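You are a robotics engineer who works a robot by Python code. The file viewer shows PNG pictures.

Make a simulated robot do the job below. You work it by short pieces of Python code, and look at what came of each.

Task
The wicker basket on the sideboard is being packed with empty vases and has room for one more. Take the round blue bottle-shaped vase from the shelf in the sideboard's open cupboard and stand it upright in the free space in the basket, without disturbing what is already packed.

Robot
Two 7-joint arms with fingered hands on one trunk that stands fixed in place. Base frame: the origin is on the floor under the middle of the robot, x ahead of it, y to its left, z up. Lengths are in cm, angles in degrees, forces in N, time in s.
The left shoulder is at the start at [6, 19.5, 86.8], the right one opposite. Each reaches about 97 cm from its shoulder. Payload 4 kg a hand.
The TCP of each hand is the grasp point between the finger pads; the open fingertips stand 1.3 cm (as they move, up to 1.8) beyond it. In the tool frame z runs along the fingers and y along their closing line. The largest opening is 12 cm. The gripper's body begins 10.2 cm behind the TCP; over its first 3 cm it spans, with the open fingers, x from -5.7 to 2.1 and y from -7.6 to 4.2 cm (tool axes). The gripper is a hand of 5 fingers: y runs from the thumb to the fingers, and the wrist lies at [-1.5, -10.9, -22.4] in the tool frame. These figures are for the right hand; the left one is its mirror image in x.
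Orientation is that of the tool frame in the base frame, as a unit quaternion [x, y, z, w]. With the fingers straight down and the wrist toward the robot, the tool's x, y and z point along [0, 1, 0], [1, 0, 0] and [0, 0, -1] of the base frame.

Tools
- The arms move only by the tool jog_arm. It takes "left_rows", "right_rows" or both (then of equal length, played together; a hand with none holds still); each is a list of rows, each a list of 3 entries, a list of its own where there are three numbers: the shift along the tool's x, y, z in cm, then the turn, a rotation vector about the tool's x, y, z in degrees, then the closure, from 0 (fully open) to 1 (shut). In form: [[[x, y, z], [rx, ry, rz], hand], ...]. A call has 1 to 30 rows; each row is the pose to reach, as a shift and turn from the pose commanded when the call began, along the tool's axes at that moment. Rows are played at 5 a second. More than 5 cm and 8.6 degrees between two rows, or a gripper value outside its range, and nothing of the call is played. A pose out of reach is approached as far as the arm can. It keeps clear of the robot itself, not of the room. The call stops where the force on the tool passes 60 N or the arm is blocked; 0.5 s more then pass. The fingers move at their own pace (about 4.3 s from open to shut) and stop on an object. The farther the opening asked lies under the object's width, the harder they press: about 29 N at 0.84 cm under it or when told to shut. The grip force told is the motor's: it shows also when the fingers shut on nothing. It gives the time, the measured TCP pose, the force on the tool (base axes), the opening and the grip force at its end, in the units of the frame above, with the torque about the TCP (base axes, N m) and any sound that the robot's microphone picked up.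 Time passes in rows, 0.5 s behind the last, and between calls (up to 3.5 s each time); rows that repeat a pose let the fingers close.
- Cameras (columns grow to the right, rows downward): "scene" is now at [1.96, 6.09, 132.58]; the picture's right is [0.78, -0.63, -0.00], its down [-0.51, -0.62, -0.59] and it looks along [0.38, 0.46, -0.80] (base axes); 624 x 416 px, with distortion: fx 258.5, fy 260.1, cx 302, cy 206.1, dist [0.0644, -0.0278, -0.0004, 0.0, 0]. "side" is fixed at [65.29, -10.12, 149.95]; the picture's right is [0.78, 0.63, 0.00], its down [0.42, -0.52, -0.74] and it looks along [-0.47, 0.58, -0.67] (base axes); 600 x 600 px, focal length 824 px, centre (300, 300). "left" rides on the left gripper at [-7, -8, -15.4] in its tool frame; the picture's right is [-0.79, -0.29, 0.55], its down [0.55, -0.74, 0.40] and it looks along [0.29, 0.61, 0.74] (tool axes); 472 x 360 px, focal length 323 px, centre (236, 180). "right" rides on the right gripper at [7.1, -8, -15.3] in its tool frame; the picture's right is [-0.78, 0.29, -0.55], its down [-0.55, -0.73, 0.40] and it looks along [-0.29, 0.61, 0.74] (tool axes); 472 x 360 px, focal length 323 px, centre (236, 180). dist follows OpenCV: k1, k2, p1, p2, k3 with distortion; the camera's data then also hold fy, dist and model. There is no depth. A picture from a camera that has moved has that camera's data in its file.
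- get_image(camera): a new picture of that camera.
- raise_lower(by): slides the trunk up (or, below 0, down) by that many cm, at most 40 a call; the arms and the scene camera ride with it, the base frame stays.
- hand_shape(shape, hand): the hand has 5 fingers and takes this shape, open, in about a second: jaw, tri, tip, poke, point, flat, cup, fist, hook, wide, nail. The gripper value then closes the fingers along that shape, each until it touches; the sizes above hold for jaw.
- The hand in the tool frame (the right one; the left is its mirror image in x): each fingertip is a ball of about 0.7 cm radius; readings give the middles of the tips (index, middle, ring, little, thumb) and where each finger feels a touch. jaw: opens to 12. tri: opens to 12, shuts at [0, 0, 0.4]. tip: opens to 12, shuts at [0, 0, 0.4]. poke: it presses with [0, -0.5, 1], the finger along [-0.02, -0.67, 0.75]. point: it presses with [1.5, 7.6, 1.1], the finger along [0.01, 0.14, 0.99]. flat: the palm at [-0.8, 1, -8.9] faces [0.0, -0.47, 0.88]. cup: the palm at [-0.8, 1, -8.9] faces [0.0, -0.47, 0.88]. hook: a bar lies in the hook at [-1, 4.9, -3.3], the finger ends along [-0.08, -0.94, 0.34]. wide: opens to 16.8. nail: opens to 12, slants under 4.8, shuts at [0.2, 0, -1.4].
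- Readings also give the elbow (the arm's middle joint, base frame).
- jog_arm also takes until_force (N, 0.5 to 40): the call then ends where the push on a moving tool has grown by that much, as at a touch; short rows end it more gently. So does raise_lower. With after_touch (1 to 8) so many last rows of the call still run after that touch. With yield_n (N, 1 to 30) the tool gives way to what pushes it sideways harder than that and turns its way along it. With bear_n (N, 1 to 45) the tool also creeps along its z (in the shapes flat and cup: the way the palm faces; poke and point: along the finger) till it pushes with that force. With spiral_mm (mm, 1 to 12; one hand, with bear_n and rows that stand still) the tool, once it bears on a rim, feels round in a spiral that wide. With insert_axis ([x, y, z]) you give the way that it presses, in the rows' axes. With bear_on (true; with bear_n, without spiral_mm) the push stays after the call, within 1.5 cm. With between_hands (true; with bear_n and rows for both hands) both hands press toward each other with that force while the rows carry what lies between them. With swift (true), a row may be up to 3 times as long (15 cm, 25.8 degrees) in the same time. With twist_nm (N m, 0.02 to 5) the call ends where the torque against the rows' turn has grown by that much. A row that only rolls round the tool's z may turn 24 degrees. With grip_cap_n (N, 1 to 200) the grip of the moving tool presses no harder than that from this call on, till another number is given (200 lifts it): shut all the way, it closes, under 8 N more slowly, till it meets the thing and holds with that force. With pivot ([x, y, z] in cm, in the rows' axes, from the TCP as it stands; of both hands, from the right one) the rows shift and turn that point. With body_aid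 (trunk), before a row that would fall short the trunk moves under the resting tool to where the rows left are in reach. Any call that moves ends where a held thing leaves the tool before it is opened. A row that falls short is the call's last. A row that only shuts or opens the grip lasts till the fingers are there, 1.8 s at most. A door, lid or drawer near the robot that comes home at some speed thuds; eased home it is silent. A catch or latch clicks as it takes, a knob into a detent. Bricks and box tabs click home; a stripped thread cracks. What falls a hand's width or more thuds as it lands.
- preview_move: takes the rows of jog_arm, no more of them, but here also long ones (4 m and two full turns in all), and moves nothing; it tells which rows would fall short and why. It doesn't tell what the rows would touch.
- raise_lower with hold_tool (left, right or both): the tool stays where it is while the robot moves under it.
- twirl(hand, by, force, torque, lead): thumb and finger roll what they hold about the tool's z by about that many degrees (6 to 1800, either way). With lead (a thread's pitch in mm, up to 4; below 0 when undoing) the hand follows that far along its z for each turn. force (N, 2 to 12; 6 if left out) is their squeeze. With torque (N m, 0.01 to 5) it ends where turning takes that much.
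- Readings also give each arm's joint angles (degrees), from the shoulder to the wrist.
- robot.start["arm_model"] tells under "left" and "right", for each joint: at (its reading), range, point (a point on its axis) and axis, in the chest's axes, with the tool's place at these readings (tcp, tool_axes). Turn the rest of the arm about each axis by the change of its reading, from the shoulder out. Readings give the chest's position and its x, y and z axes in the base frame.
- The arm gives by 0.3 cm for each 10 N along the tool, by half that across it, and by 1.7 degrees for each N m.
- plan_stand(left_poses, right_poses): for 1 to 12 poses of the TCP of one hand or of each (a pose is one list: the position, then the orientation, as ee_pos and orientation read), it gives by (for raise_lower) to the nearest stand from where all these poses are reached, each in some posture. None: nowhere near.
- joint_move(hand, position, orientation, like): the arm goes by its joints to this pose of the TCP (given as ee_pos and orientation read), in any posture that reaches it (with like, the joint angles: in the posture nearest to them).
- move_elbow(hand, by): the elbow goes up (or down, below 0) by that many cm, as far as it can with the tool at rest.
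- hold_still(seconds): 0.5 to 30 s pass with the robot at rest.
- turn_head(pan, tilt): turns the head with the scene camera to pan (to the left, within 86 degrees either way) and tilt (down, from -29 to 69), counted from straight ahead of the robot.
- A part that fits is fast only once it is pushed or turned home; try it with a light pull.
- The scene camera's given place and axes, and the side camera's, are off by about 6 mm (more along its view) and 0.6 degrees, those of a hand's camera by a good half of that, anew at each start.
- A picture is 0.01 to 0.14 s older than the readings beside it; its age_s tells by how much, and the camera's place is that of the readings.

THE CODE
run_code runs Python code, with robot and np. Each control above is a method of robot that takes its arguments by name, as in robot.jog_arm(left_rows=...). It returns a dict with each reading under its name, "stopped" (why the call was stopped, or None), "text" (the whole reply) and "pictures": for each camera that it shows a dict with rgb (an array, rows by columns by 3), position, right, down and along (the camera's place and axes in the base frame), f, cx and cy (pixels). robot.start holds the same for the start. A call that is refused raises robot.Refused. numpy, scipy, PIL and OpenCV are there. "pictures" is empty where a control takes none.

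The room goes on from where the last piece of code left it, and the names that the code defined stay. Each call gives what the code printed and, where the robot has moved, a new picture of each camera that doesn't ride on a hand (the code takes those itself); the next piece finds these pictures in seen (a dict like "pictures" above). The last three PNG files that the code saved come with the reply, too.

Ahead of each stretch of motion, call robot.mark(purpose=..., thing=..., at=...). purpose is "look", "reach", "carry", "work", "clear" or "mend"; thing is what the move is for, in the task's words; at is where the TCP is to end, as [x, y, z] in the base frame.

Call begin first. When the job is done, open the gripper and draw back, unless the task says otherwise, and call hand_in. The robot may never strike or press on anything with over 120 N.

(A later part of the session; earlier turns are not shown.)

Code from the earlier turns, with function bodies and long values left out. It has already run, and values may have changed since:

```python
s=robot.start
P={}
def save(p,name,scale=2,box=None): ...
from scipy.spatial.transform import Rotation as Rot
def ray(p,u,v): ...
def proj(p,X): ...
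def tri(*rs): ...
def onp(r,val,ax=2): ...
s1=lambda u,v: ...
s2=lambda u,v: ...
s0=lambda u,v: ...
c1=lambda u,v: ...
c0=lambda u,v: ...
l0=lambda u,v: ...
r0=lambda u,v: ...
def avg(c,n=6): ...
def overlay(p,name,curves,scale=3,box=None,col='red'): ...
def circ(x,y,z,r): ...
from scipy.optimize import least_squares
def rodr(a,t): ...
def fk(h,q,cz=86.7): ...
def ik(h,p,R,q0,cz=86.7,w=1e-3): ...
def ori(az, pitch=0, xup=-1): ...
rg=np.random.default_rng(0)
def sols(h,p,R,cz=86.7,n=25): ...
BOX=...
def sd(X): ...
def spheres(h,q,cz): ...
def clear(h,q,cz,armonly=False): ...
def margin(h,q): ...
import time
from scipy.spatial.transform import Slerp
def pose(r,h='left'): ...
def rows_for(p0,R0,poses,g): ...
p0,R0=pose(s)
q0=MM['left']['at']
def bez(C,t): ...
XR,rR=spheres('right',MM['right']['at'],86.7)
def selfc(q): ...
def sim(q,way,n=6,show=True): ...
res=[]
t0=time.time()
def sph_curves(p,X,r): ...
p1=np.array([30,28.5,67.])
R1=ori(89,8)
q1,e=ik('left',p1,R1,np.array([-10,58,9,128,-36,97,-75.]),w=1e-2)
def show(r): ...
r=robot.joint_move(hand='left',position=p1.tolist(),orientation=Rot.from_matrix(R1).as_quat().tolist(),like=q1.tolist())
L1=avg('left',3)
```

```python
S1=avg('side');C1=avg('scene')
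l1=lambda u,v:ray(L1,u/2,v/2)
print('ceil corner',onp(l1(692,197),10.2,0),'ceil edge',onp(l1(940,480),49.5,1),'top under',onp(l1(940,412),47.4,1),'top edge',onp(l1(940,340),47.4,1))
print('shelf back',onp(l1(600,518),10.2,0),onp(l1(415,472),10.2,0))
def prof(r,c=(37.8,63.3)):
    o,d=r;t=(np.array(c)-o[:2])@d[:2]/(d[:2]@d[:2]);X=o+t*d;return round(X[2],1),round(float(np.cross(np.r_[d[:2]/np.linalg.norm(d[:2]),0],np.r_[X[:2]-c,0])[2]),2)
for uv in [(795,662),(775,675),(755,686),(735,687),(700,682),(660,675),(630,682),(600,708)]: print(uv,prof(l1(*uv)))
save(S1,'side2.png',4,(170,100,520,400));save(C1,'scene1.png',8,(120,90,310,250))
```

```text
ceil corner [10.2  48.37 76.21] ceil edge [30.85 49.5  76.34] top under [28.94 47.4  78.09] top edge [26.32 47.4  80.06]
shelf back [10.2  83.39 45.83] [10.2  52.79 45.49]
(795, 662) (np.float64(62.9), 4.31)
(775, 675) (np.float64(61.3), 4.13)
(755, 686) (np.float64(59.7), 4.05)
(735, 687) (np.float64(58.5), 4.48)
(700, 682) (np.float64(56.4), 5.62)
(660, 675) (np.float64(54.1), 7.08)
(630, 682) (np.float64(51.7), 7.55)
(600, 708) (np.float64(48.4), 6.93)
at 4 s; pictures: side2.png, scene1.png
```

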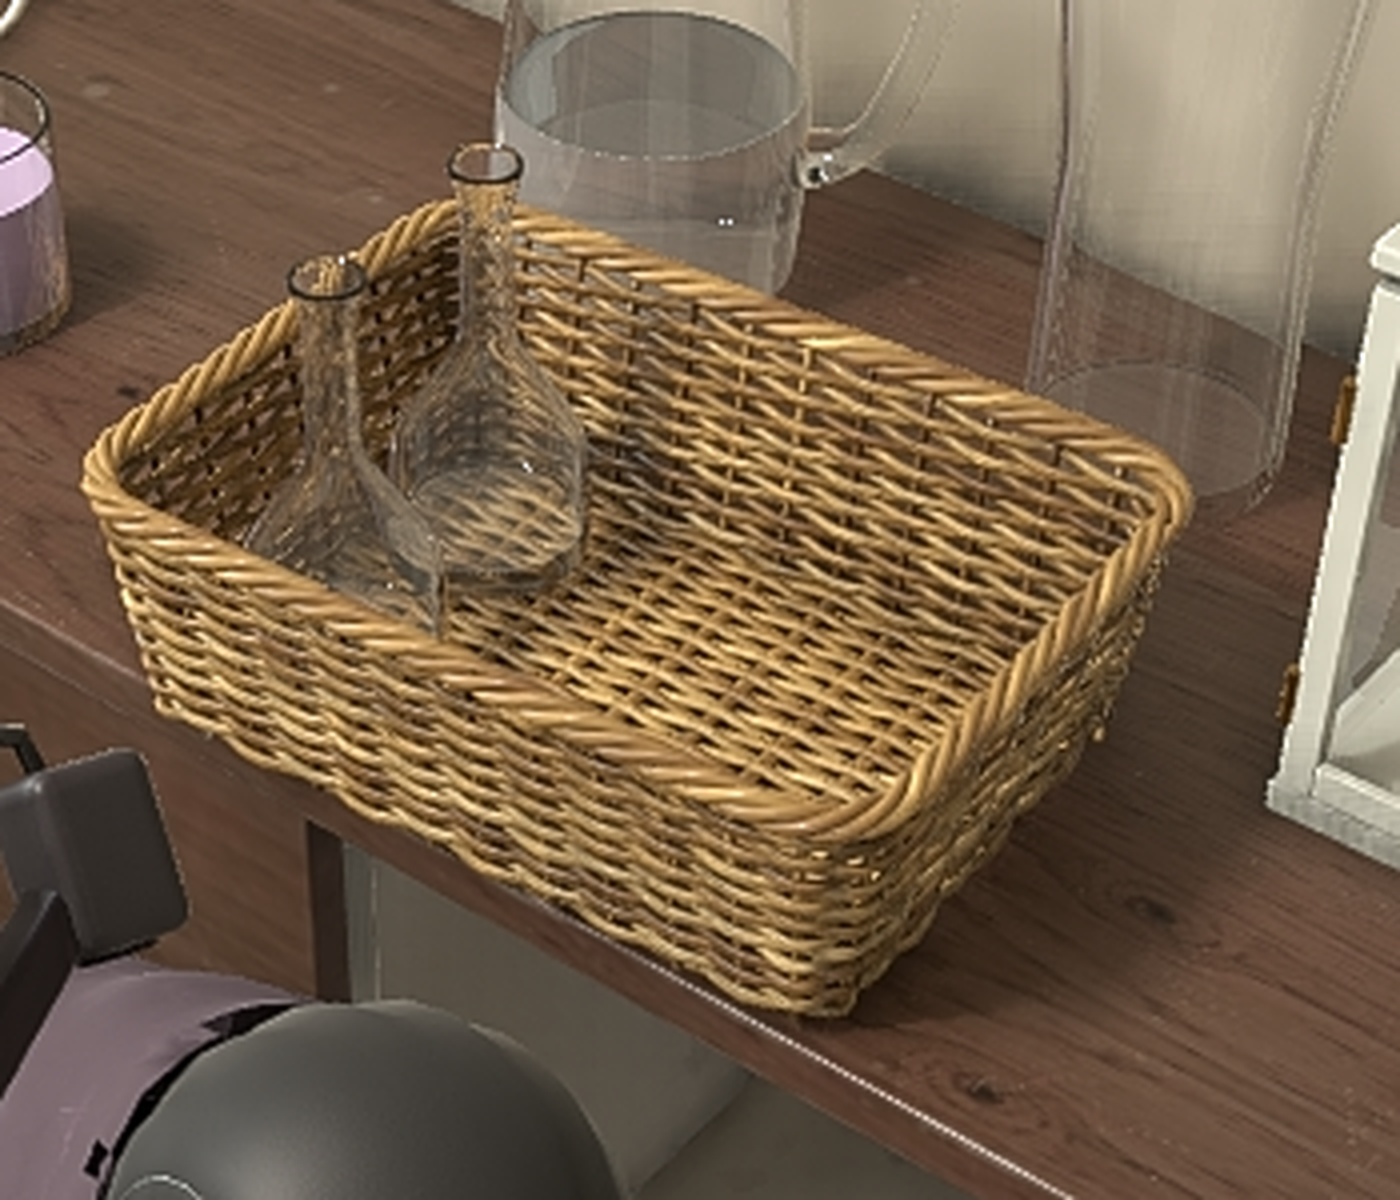

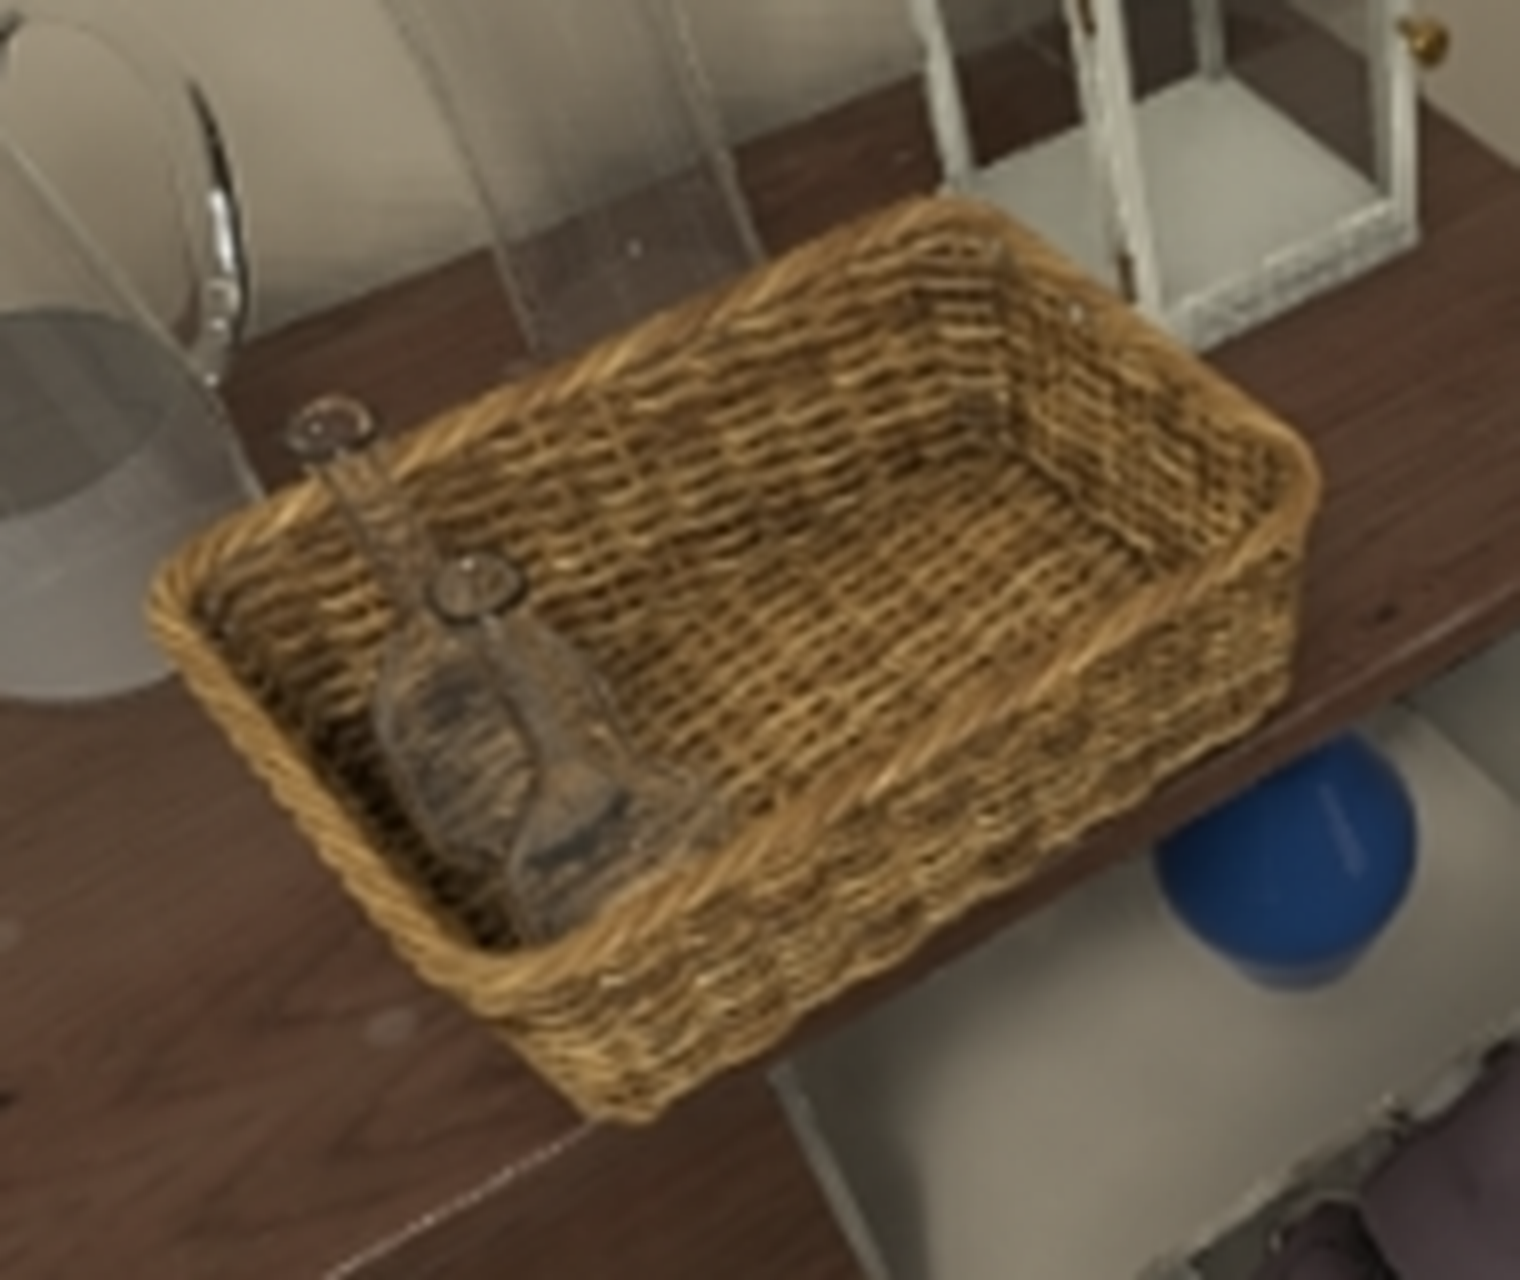

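```python
BOX['ceil']=([10,49,75],[52,92,79])
cur=r;pc,Rc=pose(cur)
way=[((35,48,61.5),70,8),((37.5,64,60.5),70,8),((37.5,63,62),70,8),((39,37,62),75,8),((39,38,80),90,8),((20,57,81),112,8),((20,57,68),112,8),((24,47,70),112,8)]
pv=robot.preview_move(left_rows=rows_for(pc,Rc,[(np.array(p,float),ori(a,b)) for p,a,b in way],0));print(pv['text'])
def sim2(q,pc,Rc,poses,cz):
    for p,R in poses:
        sl=Slerp([0,1],Rot.from_matrix([Rc,R]))
        for t in np.linspace(0,1,6)[1:]: q,e=ik('left',pc+(p-pc)*t,sl(t).as_matrix(),q,cz,w=1e-2)
        pc,Rc=p,R;print(p.round(1),q.round(0),round(e,1),fk('left',q,cz)[2][3].round(0),clear('left',q,cz),selfc(q))
    return q
sim2(np.array(cur['left_joint angles']),pc,Rc,[(np.array(p,float),ori(a,b)) for p,a,b in way],86.8)
```

```text
every row is in reach
left fingertips at the last pose, as now bent (base frame): [[17.7, 45.0, 70.6], [17.8, 44.8, 68.9], [17.9, 44.1, 67.3], [18.6, 42.2, 66.0], [30.2, 49.6, 70.0]]
[35.  48.  61.5] [  3.  60. -15. 136. -83.  88. -76.] 0.0 [ 38.  27. 100.] (9.5, 'rwall', 3) 16.1
[37.5 64.  60.5] [  15.   58.  -29.  122. -102.   79.  -87.] 0.0 [36. 34. 98.] (2.7, 'ceil', 12) 22.3
[37.5 63.  62. ] [  13.   56.  -28.  124. -102.   79.  -87.] 0.0 [ 36.  34. 100.] (1.7, 'ceil', 12) 21.0
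[39. 37. 62.] [ -6.  64.  -4. 124. -62.  95. -81.] 0.0 [39. 21. 99.] (8.1, 'door', 3) 10.3
[39. 38. 80.] [-10.  39.  -2. 124. -48. 111. -96.] 0.0 [ 31.  24. 112.] (5.9, 'bfront', 0) 8.5
[20. 57. 81.] [  11.   22.  -19.  136.  -61.   99. -101.] 0.0 [ 22.  34. 115.] (-5.0, 'bfront', 10) 21.3
[20. 57. 68.] [ 18.  43. -17. 129. -61.  88. -91.] 0.0 [ 31.  36. 105.] (-2.4, 'top', 12) 21.5
[24. 47. 70.] [  8.  44.  -9. 130. -46.  94. -87.] 0.0 [ 33.  32. 107.] (3.9, 'ceil', 3) 16.3
at 4 s; pictures: scene, side
```

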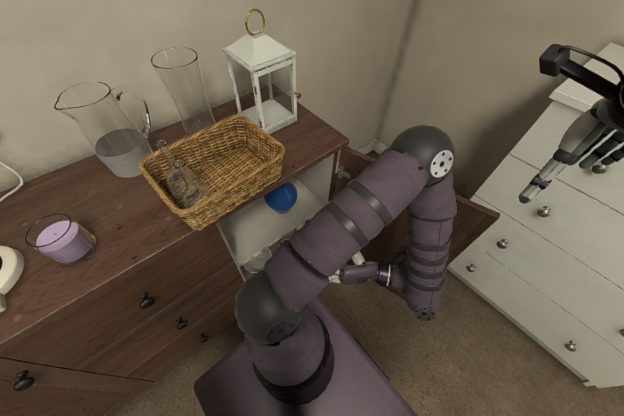

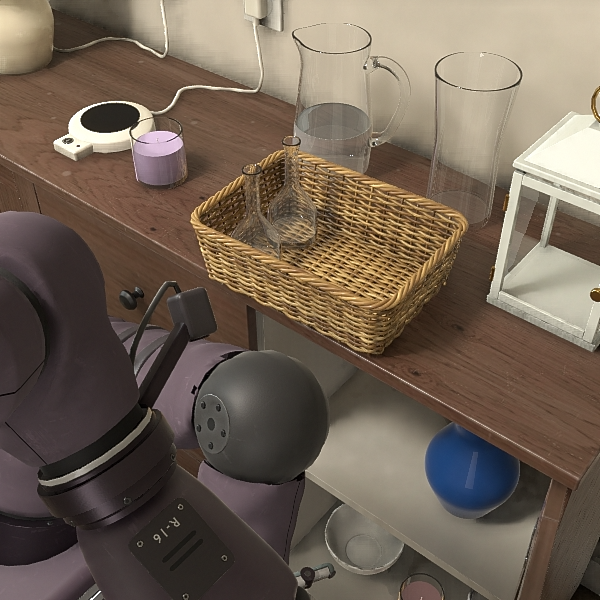

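```python
def ease(n):
    t=np.linspace(0,1,n+1)[1:]; return 0.5-0.5*np.cos(np.pi*t)
def curve(cur,ctrl,R1,n):
    pc,Rc=pose(cur);sl=Slerp([0,1],Rot.from_matrix([Rc,R1]))
    return [(bez([pc]+list(ctrl),t),sl(min(t,1)).as_matrix()) for t in ease(n)]
def go(poses,g,**k):
    global cur
    cur=robot.jog_arm(left_rows=rows_for(*pose(cur),poses,g),**k);show(cur);return cur
robot.mark(purpose='reach',thing='round blue bottle-shaped vase',at=[34.5,50,61.5])
go(curve(cur,[(34.5,50,61.5)],ori(72,4),11),0)
L2=avg('left',4);save(L2,'left.png',3)
```

```text
{'stopped': None, 'time': 7.7, 'left_ee_pos': [34.6, 50.09, 61.38], 'left_orientation': [-0.431, 0.592, 0.4, 0.551], 'left_force': [0.6, -0.4, 0.1], 'left_torque': [0.02, 0.0, 0.02], 'left_finger_gap': 11.96, 'left_grasp_force': 0.0, 'left_shape': 'jaw', 'left_fingertips': [[-0.62, 6.78, 0.51], [1.16, 6.69, 0.53], [2.78, 6.8, 0.04], [4.32, 6.93, -1.77], [0.04, -6.76, 0.24]], 'left_joint angles': [3.5, 61.7, -18.3, 132.9, -83.2, 88.0, -74.5], 'left_elbow': [38.87, 27.17, 98.6], "left joints allow a turn about the tool's z of": [140.0, -50.0], 'trunk travel left (down, up)': [-29.0, 30.0], 'chest position': [0.15, -0.01, 86.86], 'head pan, tilt': [50.9, 53.4]}
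at 8 s; pictures: scene, side, left.png
```

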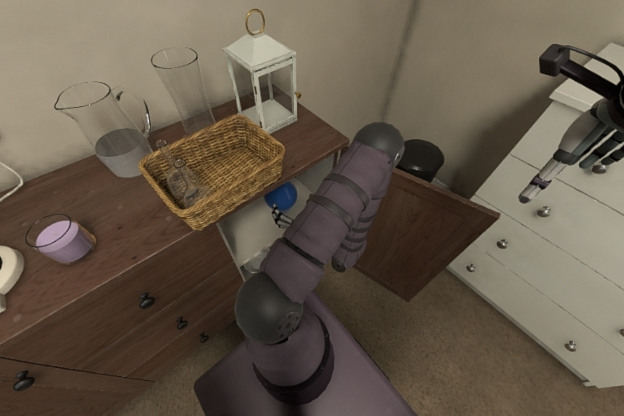

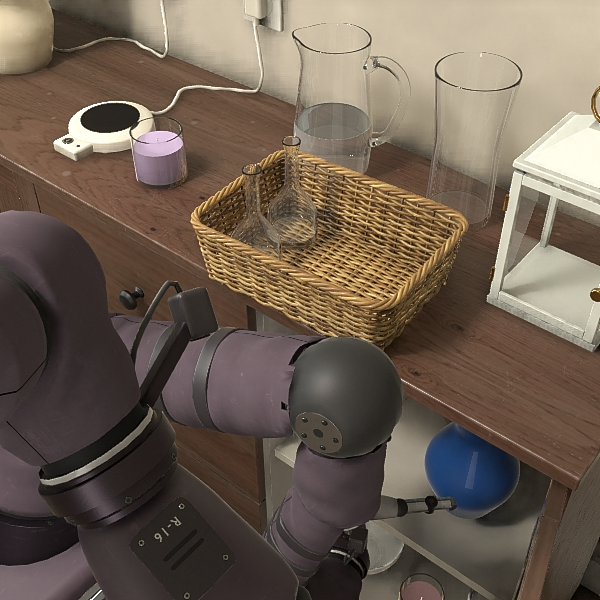

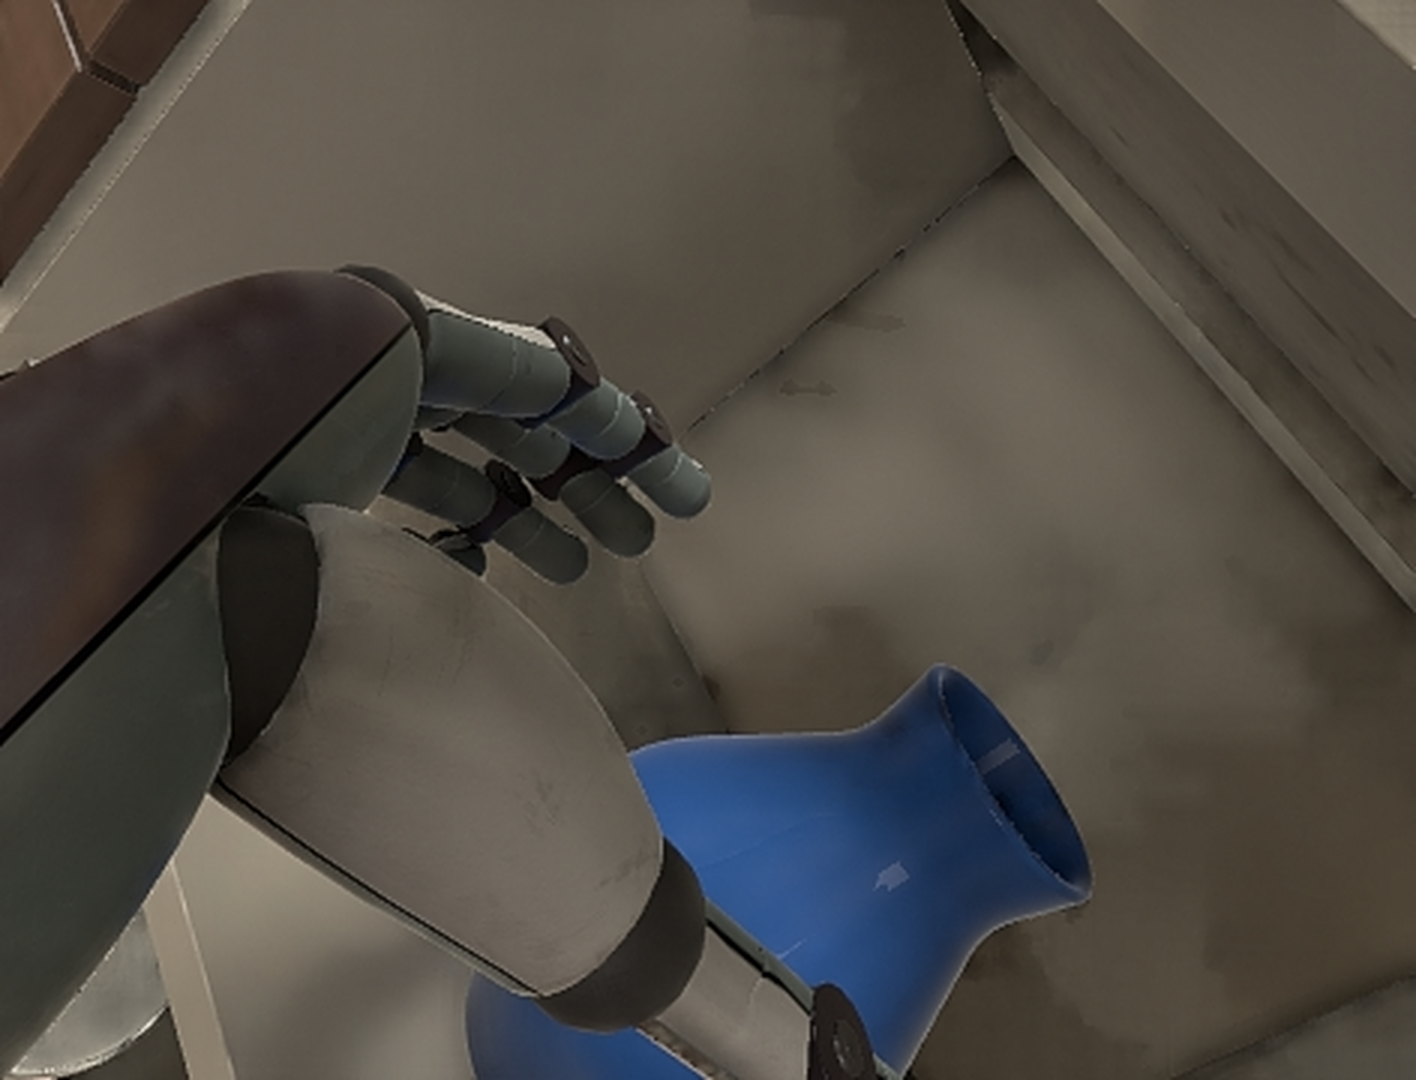

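```python
S2=avg('side');C2=avg('scene')
pc,Rc=pose(cur);tips=np.array(cur['left_fingertips'])@Rc.T+pc;cur2=cur
print(proj(L2,tips)*3);print(proj(S2,tips));print(proj(C2,tips))
l2=lambda u,v:ray(L2,u/3,v/3)
for uv in [(938,664),(905,697),(872,723),(850,731),(780,733),(700,736),(640,748),(1088,900),(1040,914),(1000,927),(978,947),(945,1005),(910,1072)]: print(uv,prof(l2(*uv)))
overlay(S2,'a.png',[[t] for t in tips],8,(380,400,540,540)); overlay(C2,'b.png',[[t] for t in tips],14,(245,165,320,240))
```

```text
[[ 677.89  488.65]
 [ 621.31  534.09]
 [ 556.3   559.92]
 [ 453.86  562.18]
 [ 883.4  1153.57]]
[[380.64 426.47]
 [379.57 435.52]
 [374.87 444.1 ]
 [362.63 455.78]
 [442.99 501.05]]
[[275.55 204.9 ]
 [276.33 208.15]
 [276.93 212.23]
 [278.58 218.87]
 [312.55 195.46]]
(938, 664) (np.float64(62.5), 4.41)
(905, 697) (np.float64(61.1), 4.12)
(872, 723) (np.float64(59.7), 4.0)
(850, 731) (np.float64(59.0), 4.16)
(780, 733) (np.float64(57.0), 5.29)
(700, 736) (np.float64(54.7), 6.63)
(640, 748) (np.float64(52.7), 7.43)
(1088, 900) (np.float64(62.4), -3.19)
(1040, 914) (np.float64(61.0), -2.95)
(1000, 927) (np.float64(59.8), -2.77)
(978, 947) (np.float64(58.9), -2.97)
(945, 1005) (np.float64(57.2), -3.91)
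(910, 1072) (np.float64(55.4), -5.04)
at 8 s; pictures: a.png, b.png
```

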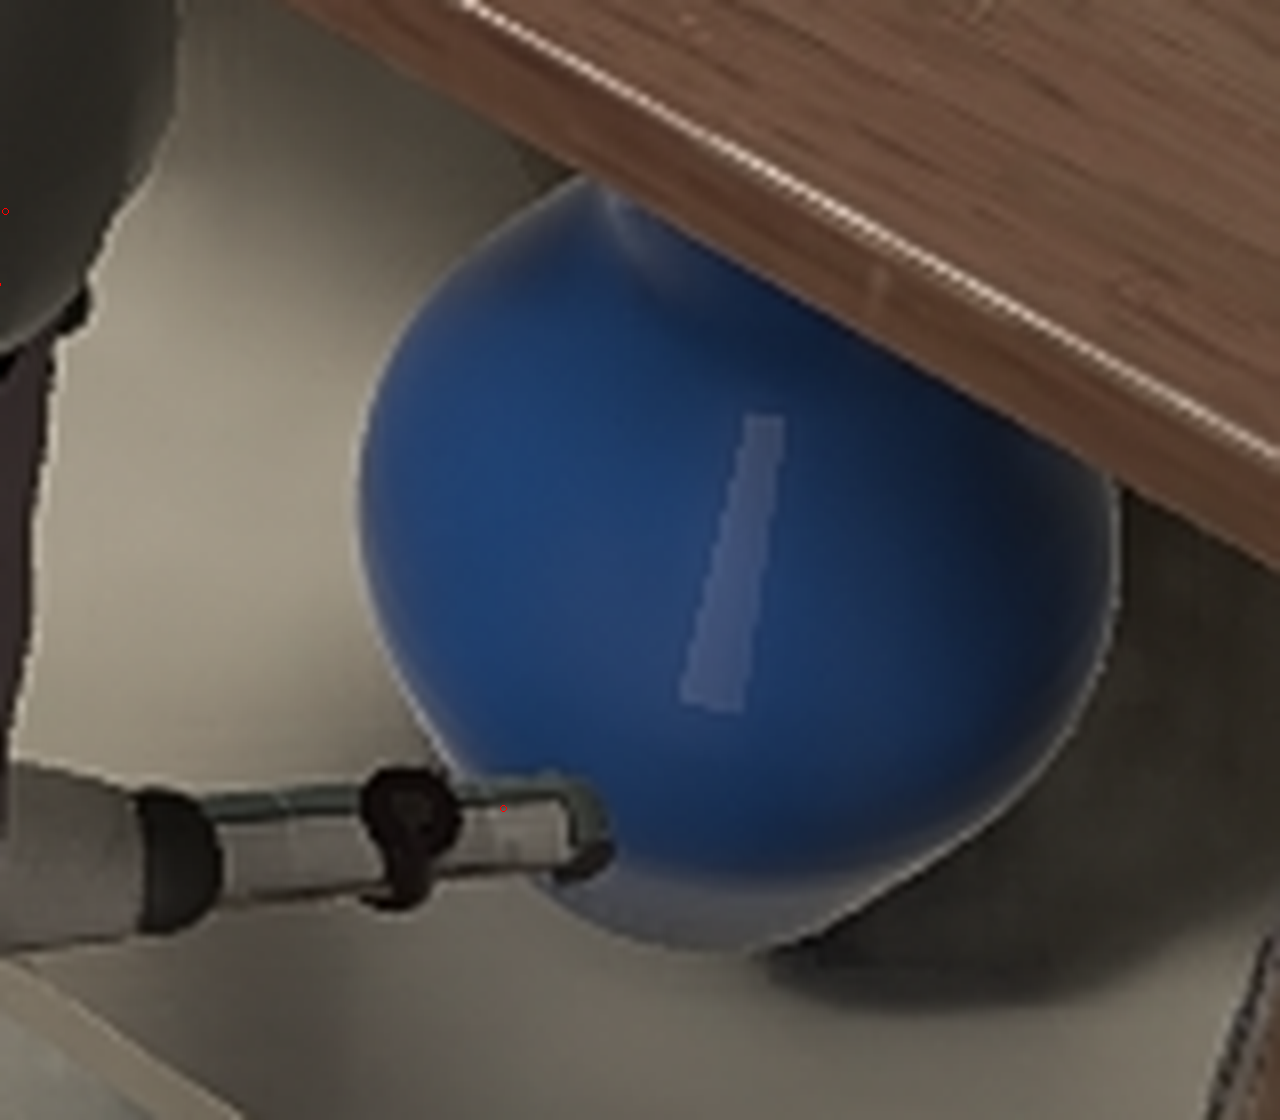

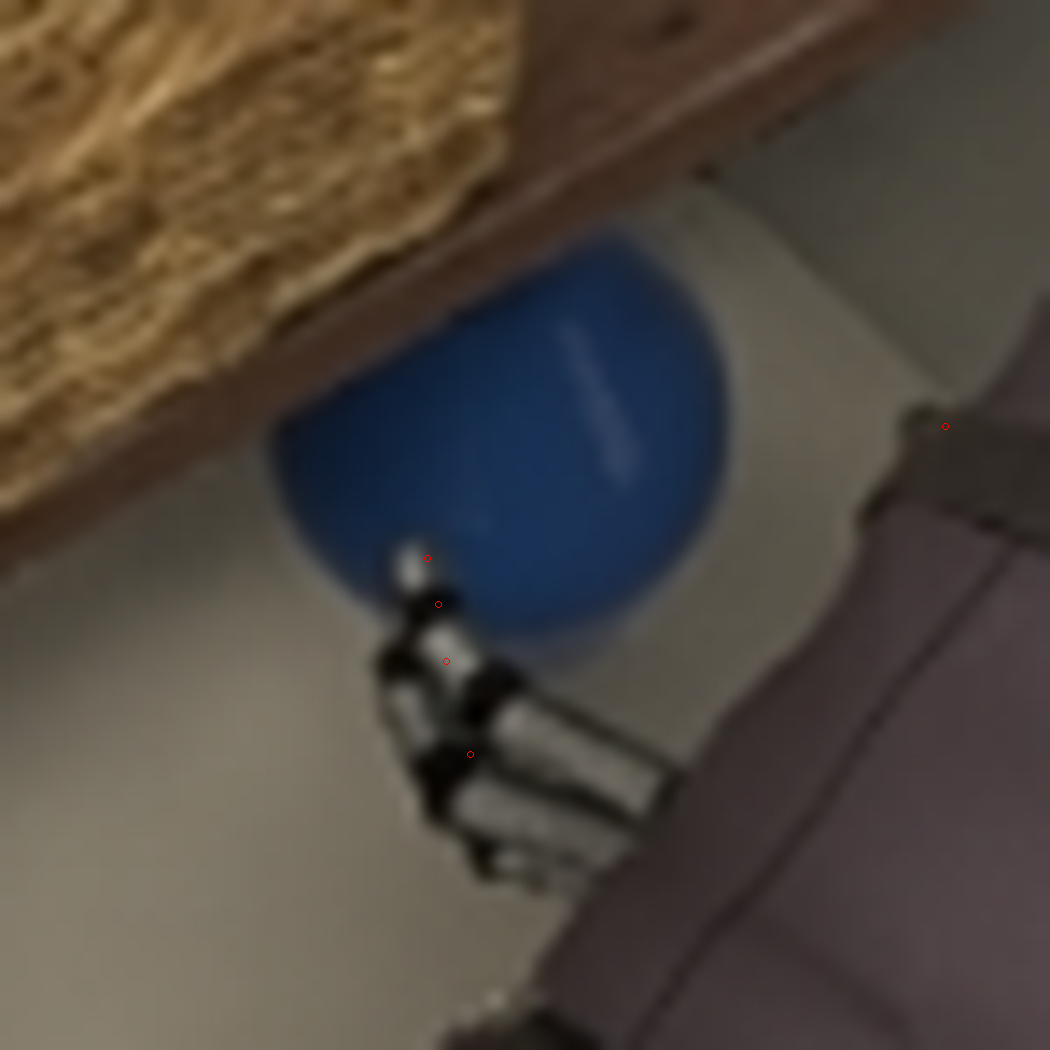

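```python
def corr(p,x):
    B=np.stack([p['right'],p['down'],p['along']],1);B2=B@Rot.from_rotvec(np.radians(x[3:])).as_matrix()
    q=dict(p);q['position']=p['position']+B@x[:3];q['right'],q['down'],q['along']=B2.T;return q
t0L=np.array(s['left_fingertips'])@R0.T+p0
pr,Rr=pose(s,'right');t0R=np.array(s['right_fingertips'])@Rr.T+pr
SD,SC,LF=P['side'],P['scene'],P['left']
a1=lambda u,v:(0,SD,(u/4+240,v/4+300));a2=lambda u,v:(0,SD,(u/4+170,v/4+100));b1=lambda u,v:(1,SC,(u/6+120,v/6+90));b0=lambda u,v:(1,SC,(u/2.5,v/2.5))
known=[(t0L[4],a2(768,565)),(t0L[0],a2(1242,822)),(tips[4],(0,S2,(450.6,503.5))),(t0L[4],b1(1042,168)),(tips[0],(1,C2,(274.9,205))),(t0R[4],b0(1311,495)),(t0L[0],b1(1330,45)),
 (tips[0],(2,L2,(683/3,490/3))),(tips[1],(2,L2,(626/3,530/3))),(tips[2],(2,L2,(560/3,557/3)))]
feats={'corner':[a1(1355,718),b1(1375,300),(2,LF,(261,186.5))],'shelfFL':[a1(143,600),b1(738,1045)],'shelfFR':[b1(1228,692),(2,LF,(329,267))],
'g1':[a2(326,277),b1(360,438)],'g2':[a2(485,164),b1(252,320)],'knot':[a1(705,290),b1(1040,460),(2,LF,(313.5,343.5))],
'knob':[(0,SD,(128,299)),(1,C1,(146,303)),(2,L1,(221,45))],'drawergap':[a1(55,452),(2,L1,(222,185)),(2,L2,(82/3,65/3))],'lant':[a1(1410,205),b1(1065,185)]}
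names=list(feats);X0=[tri(*[ray(p,*uv) for i,p,uv in feats[n]])[0] for n in names]
sig=np.array([.5,.5,.8,.5,.5,.5]*2+[.3,.3,.4,.3,.3,.3])
def f(x):
    c=x[:18].reshape(3,6);X=x[18:].reshape(-1,3);r=[x[:18]/sig]
    for Y,(i,p,uv) in known: r.append((proj(corr(p,c[i]),Y)[0]-uv)/[1,.7,1][i])
    for Y,n in zip(X,names):
        for i,p,uv in feats[n]: r.append((proj(corr(p,c[i]),Y)[0]-uv)/[1,.6,1][i])
    D=dict(zip(names,X));r.append([(D['knot'][2]-D['lant'][2])/.2,(D['knot'][2]-D['corner'][2]-.1)/.2,(D['shelfFL'][2]-D['shelfFR'][2])/.2])
    return np.concatenate(r)
o=least_squares(f,np.r_[np.zeros(18),np.ravel(X0)],loss='soft_l1');CC=o.x[:18].reshape(3,6);print(CC);print(o.fun[18:].round(1))
for n,X in zip(names,o.x[18:].reshape(-1,3)):print(n,X)
SDc,SCc,L1c,L2c=corr(SD,CC[0]),corr(SC,CC[1]),corr(L1,CC[2]),corr(L2,CC[2])
# vertical tangent planes: belly (side, scene), lip and waist (hand camera)
sil_side=[ray(SDc,400+u/8,390+v/8) for u,v in [(430,255),(330,320),(245,405),(205,500),(197,590),(220,700),(290,830),(345,935),(440,1010),(560,1032),(680,1000),(800,920),(900,820),(950,700),(960,600)]]
sil_sc=[ray(SCc,245+u/14,160+v/14) for u,v in [(268,520),(285,590),(340,660),(420,722),(510,758),(600,735),(670,660),(725,560),(735,480),(705,375),(640,305)]]
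sil_l=[ray(L2c,u/3,v/3) for u,v in [(938,664),(905,697),(872,723),(850,731),(780,733),(700,736),(640,748),(1088,900),(1040,914),(1000,927),(978,947),(945,1005),(910,1072)]]
sil_l1=[ray(L1c,u/2,v/2) for u,v in [(795,662),(775,675),(755,686),(735,687),(700,682),(660,675),(630,682),(600,708)]]
def off(r,c):
    o,d=r;n=np.array([-d[1],d[0]])/np.hypot(*d[:2]);return (o[:2]-c)@n
def g(x):
    c=x[:2];A=[off(r,c) for r in sil_side];B=[off(r,c) for r in sil_sc]
    return [max(A)-x[2],min(A)+x[2],.5*(max(B)-x[2]),.5*(min(B)+x[2]),off(sil_l[0],c)-x[3],off(sil_l[7],c)+x[3],off(sil_l[2],c)-x[4],off(sil_l[9],c)+x[4],off(sil_l1[0],c)-x[3],off(sil_l1[6],c)-x[2]]
o2=least_squares(g,[37.5,63.3,7,3.8,3.4]);print(o2.x,o2.fun);VC=o2.x[:2]
for r_ in sil_l+sil_l1: print(prof(r_,VC))
```

```text
[[ 0.1  -0.33  0.11 -0.07 -0.5   0.14]
 [ 0.11  0.2  -0.56  0.29  0.23 -0.02]
 [-0.05 -0.09 -0.12 -0.39 -0.12  0.28]]
[-0.1 -0.4  0.4  0.1 -0.4 -0.7 -1.6  1.2 -0.8  0.9  0.2 -0.3  0.8  0.2 -0.3 -1.3 -0.   0.5  0.5  0.1 -0.1 -0.2  0.7  0.  -0.2  0.  -0.1  0.5 -0.6
 -0.3  0.1 -1.1  0.6  0.2 -0.   0.  -0.  -0.   0.  -0.   0.   0.   0.1  0.5  0.4 -0.1 -0.1  0.5  0.1 -0.3  0.1 -0.1 -0.4 -0.1  0.   0.5 -2.3  0.2
  0.8 -0.4 -0.   0.1 -0.1 -0.1 -0.   0.5  0.2]
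corner [54.8  46.76 79.93]
shelfFL [10.38 49.53 45.52]
shelfFR [51.27 50.63 45.49]
g1 [ 7.16 50.93 95.73]
g2 [ 6.72 58.88 95.71]
knot [33.85 48.55 80.12]
knob [-15.15  45.48  66.12]
drawergap [ 7.88 47.73 54.3 ]
lant [48.08 64.55 80.13]
[37.34 62.37  6.78  3.64  3.3 ] [ 0.04 -0.03  0.    0.02  0.1  -0.02  0.04  0.04 -0.12 -0.07]
(np.float64(62.5), 3.75)
(np.float64(61.1), 3.47)
(np.float64(59.8), 3.35)
(np.float64(59.1), 3.5)
(np.float64(57.1), 4.61)
(np.float64(54.9), 5.94)
(np.float64(52.9), 6.72)
(np.float64(62.5), -3.66)
(np.float64(61.1), -3.43)
(np.float64(59.9), -3.26)
(np.float64(59.1), -3.45)
(np.float64(57.4), -4.37)
(np.float64(55.6), -5.47)
(np.float64(62.8), 3.52)
(np.float64(61.2), 3.34)
(np.float64(59.6), 3.26)
(np.float64(58.4), 3.68)
(np.float64(56.4), 4.8)
(np.float64(54.1), 6.25)
(np.float64(51.7), 6.71)
(np.float64(48.5), 6.1)
at 8 s; pictures: none, as the robot has not moved
```

```python
print('ceil',onp(ray(L1c,346,98.5),10.3,0),onp(ray(L1c,470,240),48.3,1),'under',onp(ray(L1c,470,206),46.7,1),'top',onp(ray(L1c,470,170),46.7,1), onp(ray(L2c,1100/3,0),48.3,1),onp(ray(L2c,1416/3,315/3),48.3,1),onp(ray(L2c,1340/3,0),48.3,1))
print('base L2',prof(ray(L2c,467/3,1020/3),VC),prof(ray(L2c,475/3,975/3),VC))
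for z in (44.5,45,45.5): print(z,[np.linalg.norm(onp(r_,z)[:2]-VC).round(2) for r_ in [sil_side[7],sil_side[8],sil_side[9],sil_sc[4],ray(L2c,467/3,1020/3),ray(L2c,477/3,1075/3)]])
s2=lambda u,v:ray(SDc,u/4+170,v/4+100);C1c=corr(C1,CC[1]);c2=lambda u,v:ray(C1c,u/8+120,v/8+90)
for n,a,b in [('FR',(860,825),(1305,470)),('FL',(98,478),(500,985)),('BL',(470,208),(165,595)),('BR',(1175,490),(950,205))]: print(n,tri(s2(*a),c2(*b)))
rim_s=[(200,555),(450,675),(700,785),(930,770),(1020,675),(1120,565),(1080,435),(850,345),(620,255),(350,280),(200,385)]
rim_c=[(700,885),(900,765),(1150,610),(1230,390),(1100,295),(800,255),(600,355),(250,535),(230,700),(380,875)]
print(np.array([onp(s2(*a),89.3) for a in rim_s]));print(np.array([onp(c2(*a),89.3) for a in rim_c]))
print('glass r',off(s2(445,600),np.array([7.16,50.93])),off(s2(588,480),np.array([6.72,58.88])),off(s2(392,450),np.array([6.72,58.88])))
PZ=[45.3,48.5,51.7,52.9,54.9,55.6,57.2,59.1,59.8,61.1,62.5];PR=[3.7,6.0,6.78,6.7,5.9,5.47,4.5,3.47,3.3,3.45,3.7]
zz=np.linspace(45.3,62.5,300);rr=np.interp(zz,PZ,PR)
def gap(X): return np.hypot(rr-np.linalg.norm(X[:2]-VC),zz-X[2]).min()-.7
def gori(az,pit,roll): return ori(az,pit)@Rot.from_euler('z',roll,degrees=True).as_matrix()
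T=np.array(cur['left_fingertips'])
for pit,roll,z in [(13,0,60.8),(13,4,60.8),(13,6,60.7),(13,8,60.6)]:
    R=gori(72,pit,roll);p=np.r_[VC+.5*ori(72)[:2,2],z];out=[]
    for t in T:
        for d in np.arange(0,5,.02):
            X=p+R@(t-[0,np.sign(t[1])*d,0])
            if gap(X)<0:break
        out.append((round(float(d),2),round(float(X[2]),1)))
    print(pit,roll,z,out)
```

```text
ceil [10.3  48.47 76.  ] [31.25 48.3  76.16] under [29.27 46.7  77.88] top [26.71 46.7  79.81] [28.6  48.3  73.56] [35.18 48.3  73.57] [31.09 48.3  75.53]
base L2 (np.float64(40.1), 2.24) (np.float64(41.5), 3.44)
44.5 [np.float64(4.59), np.float64(4.79), np.float64(4.72), np.float64(4.51), np.float64(4.83), np.float64(4.88)]
45 [np.float64(4.86), np.float64(5.13), np.float64(5.05), np.float64(4.86), np.float64(5.27), np.float64(5.36)]
45.5 [np.float64(5.15), np.float64(5.47), np.float64(5.38), np.float64(5.21), np.float64(5.72), np.float64(5.84)]
FR (array([29.92, 47.02, 89.62]), [0.2, 0.2])
FL (array([ 2.56, 44.94, 89.4 ]), [0.2, 0.2])
BL (array([ 1.  , 64.68, 88.9 ]), [0.16, 0.16])
BR (array([28.54, 65.74, 89.48]), [0.21, 0.21])
[[ 7.47 44.46 89.3 ]
 [16.97 44.89 89.3 ]
 [25.43 45.62 89.3 ]
 [30.02 50.14 89.3 ]
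 [29.71 55.18 89.3 ]
 [29.22 61.37 89.3 ]
 [24.74 66.25 89.3 ]
 [16.26 65.81 89.3 ]
 [ 7.13 65.34 89.3 ]
 [ 1.03 58.49 89.3 ]
 [ 1.33 50.91 89.3 ]]
[[ 7.94 44.53 89.3 ]
 [14.16 44.91 89.3 ]
 [22.96 45.57 89.3 ]
 [30.62 52.2  89.3 ]
 [30.06 58.91 89.3 ]
 [23.27 67.05 89.3 ]
 [15.63 66.31 89.3 ]
 [ 3.83 64.88 89.3 ]
 [ 0.93 58.65 89.3 ]
 [ 1.65 50.07 89.3 ]]
glass r -3.2746457391779678 -3.302211856773601 3.2882922470016065
13 0 60.8 [(2.76, 61.3), (2.68, 59.6), (2.0, 58.1), (1.96, 57.0), (2.72, 60.7)]
13 4 60.8 [(2.66, 61.6), (2.84, 59.8), (2.34, 58.4), (2.42, 57.3), (2.74, 60.4)]
13 6 60.7 [(2.64, 61.6), (2.88, 59.8), (2.46, 58.4), (2.58, 57.4), (2.74, 60.2)]
13 8 60.6 [(2.6, 61.7), (2.9, 59.9), (2.56, 58.5), (2.72, 57.4), (2.74, 60.0)]
at 8 s; pictures: none, as the robot has not moved
```

```python
BOX.update({'top':([-110,46.4,77.7],[55.2,92,80.1]),'ceil':([10,48,75.5],[52,92,79]),'shelf':([10,49.5,43],[52,92,45.3]),'rwall':([51.1,48,0],[54,92,79]),'left':([-110,46.8,0],[10.4,92,79]),
'bfront':([1,44.2,80],[31,47,90.2]),'bright':([28.5,45.5,80],[31.3,67.5,90.2]),'bback':([0,64.5,80],[31,67.5,90.2]),'gneck':([5.3,49.5,80],[8.6,60.3,96]),'lantern':([33,63.7,80],[50,81,118])})
Rg=gori(72,13,7);pg=np.r_[VC+.5*ori(72)[:2,2],60.65]
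poses=curve(cur,[pg-6*ori(72)[:,2],pg],Rg,10)
sim2(np.array(cur['left_joint angles']),*pose(cur),poses[3::3],86.86)
robot.mark(purpose='reach',thing='round blue bottle-shaped vase',at=pg.tolist())
go(poses,0)
L3=avg('left',3);L3c=corr(L3,CC[2])
overlay(L3c,'left.png',[circ(*VC,62.55,3.65),circ(*VC,59.8,3.3),circ(*VC,51.7,6.78)],3)
```

```text
[35.4 54.8 61. ] [  7.  60. -23. 130. -90.  85. -82.] 0.0 [38. 30. 99.] (8.2, 'rwall', 3) 18.7
[36.8 60.4 60.7] [ 11.  58. -27. 125. -97.  81. -91.] 0.0 [37. 32. 99.] (3.9, 'ceil', 12) 20.4
[37.5 62.8 60.6] [ 12.  58. -29. 123. -99.  79. -96.] 0.0 [36. 33. 99.] (2.8, 'ceil', 12) 21.1
{'stopped': None, 'time': 10.0, 'left_ee_pos': [37.6, 62.75, 60.92], 'left_orientation': [-0.421, 0.658, 0.396, 0.482], 'left_force': [0.3, -0.4, 0.3], 'left_torque': [-0.02, 0.0, 0.03], 'left_finger_gap': 11.96, 'left_grasp_force': 0.0, 'left_shape': 'jaw', 'left_fingertips': [[-0.62, 6.78, 0.51], [1.16, 6.69, 0.53], [2.78, 6.8, 0.04], [4.32, 6.93, -1.77], [0.04, -6.76, 0.24]], 'left_joint angles': [12.3, 56.9, -28.3, 123.3, -98.7, 79.3, -96.0], 'left_elbow': [36.28, 33.17, 99.54], "left joints allow a turn about the tool's z of": [170.0, -110.0], 'trunk travel left (down, up)': [-29.0, 30.0], 'chest position': [0.14, 0.2, 86.73], 'head pan, tilt': [50.9, 53.4]}
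at 10 s; pictures: scene, side, left.png
```

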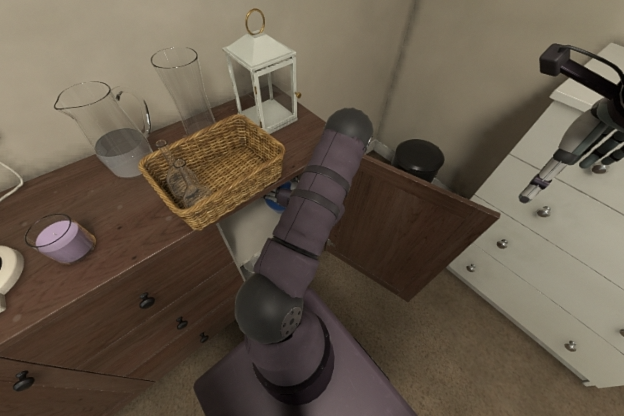

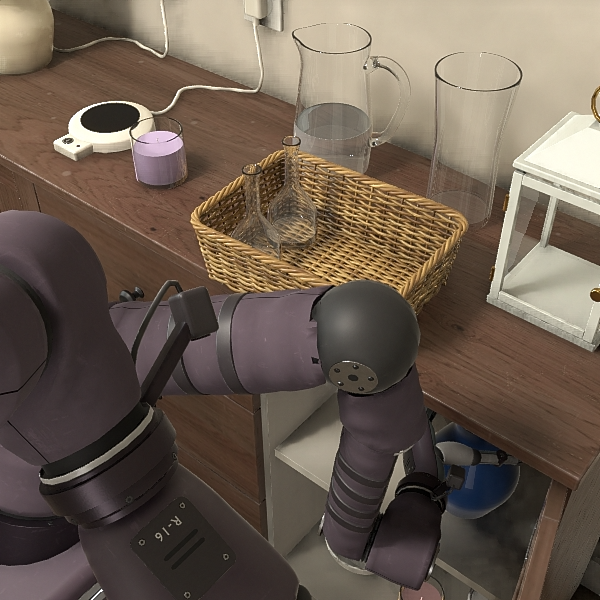

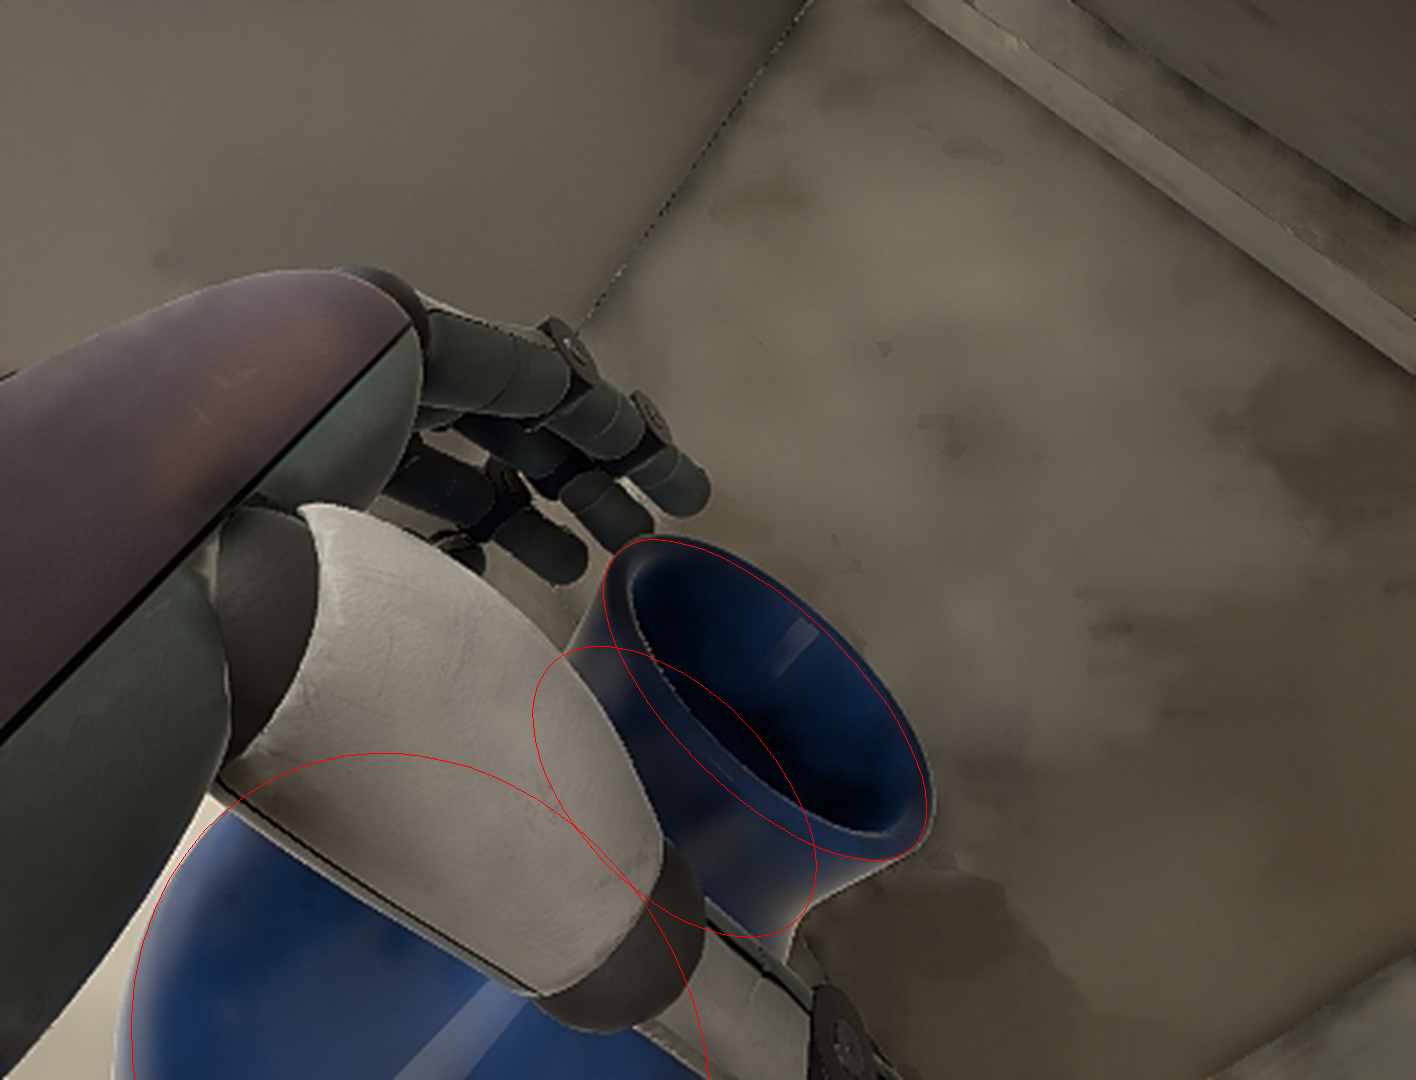

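```python
robot.mark(purpose='reach',thing='round blue bottle-shaped vase',at=pg.tolist())
pc,Rc=pose(cur)
go([(pg,Rc),(pg,Rc)],[0.2,0.65])
L4=avg('left',3);L4c=corr(L4,CC[2])
overlay(L4c,'left.png',[circ(*VC,62.55,3.65),circ(*VC,59.8,3.3),circ(*VC,51.7,6.78)],3)
```

```text
{'stopped': None, 'time': 12.0, 'left_ee_pos': [37.43, 62.79, 60.57], 'left_orientation': [-0.419, 0.661, 0.397, 0.479], 'left_force': [-2.7, 1.2, 0.4], 'left_torque': [-0.02, 0.19, -0.09], 'left_finger_gap': 6.03, 'left_grasp_force': 29.0, 'left_shape': 'jaw', 'left_fingertips': [[-0.57, 4.02, 0.35], [1.14, 3.66, 0.34], [2.7, 3.99, -0.08], [4.14, 3.93, -1.51], [-0.1, -3.83, 0.43]], 'left_touch': [[-0.76, 3.5, 0.3], [1.09, 3.32, 0.26], [2.97, 3.45, 0.1], [4.34, 3.56, -1.27], [-0.15, -3.4, 0.24]], 'left_joint angles': [12.5, 57.2, -28.5, 123.3, -99.0, 79.2, -96.0], 'left_elbow': [36.31, 32.96, 99.0], "left joints allow a turn about the tool's z of": [170.0, -100.0], 'trunk travel left (down, up)': [-29.0, 30.0], 'chest position': [0.14, 0.2, 86.73], 'head pan, tilt': [50.9, 53.4]}
at 12 s; pictures: scene, side, left.png
```

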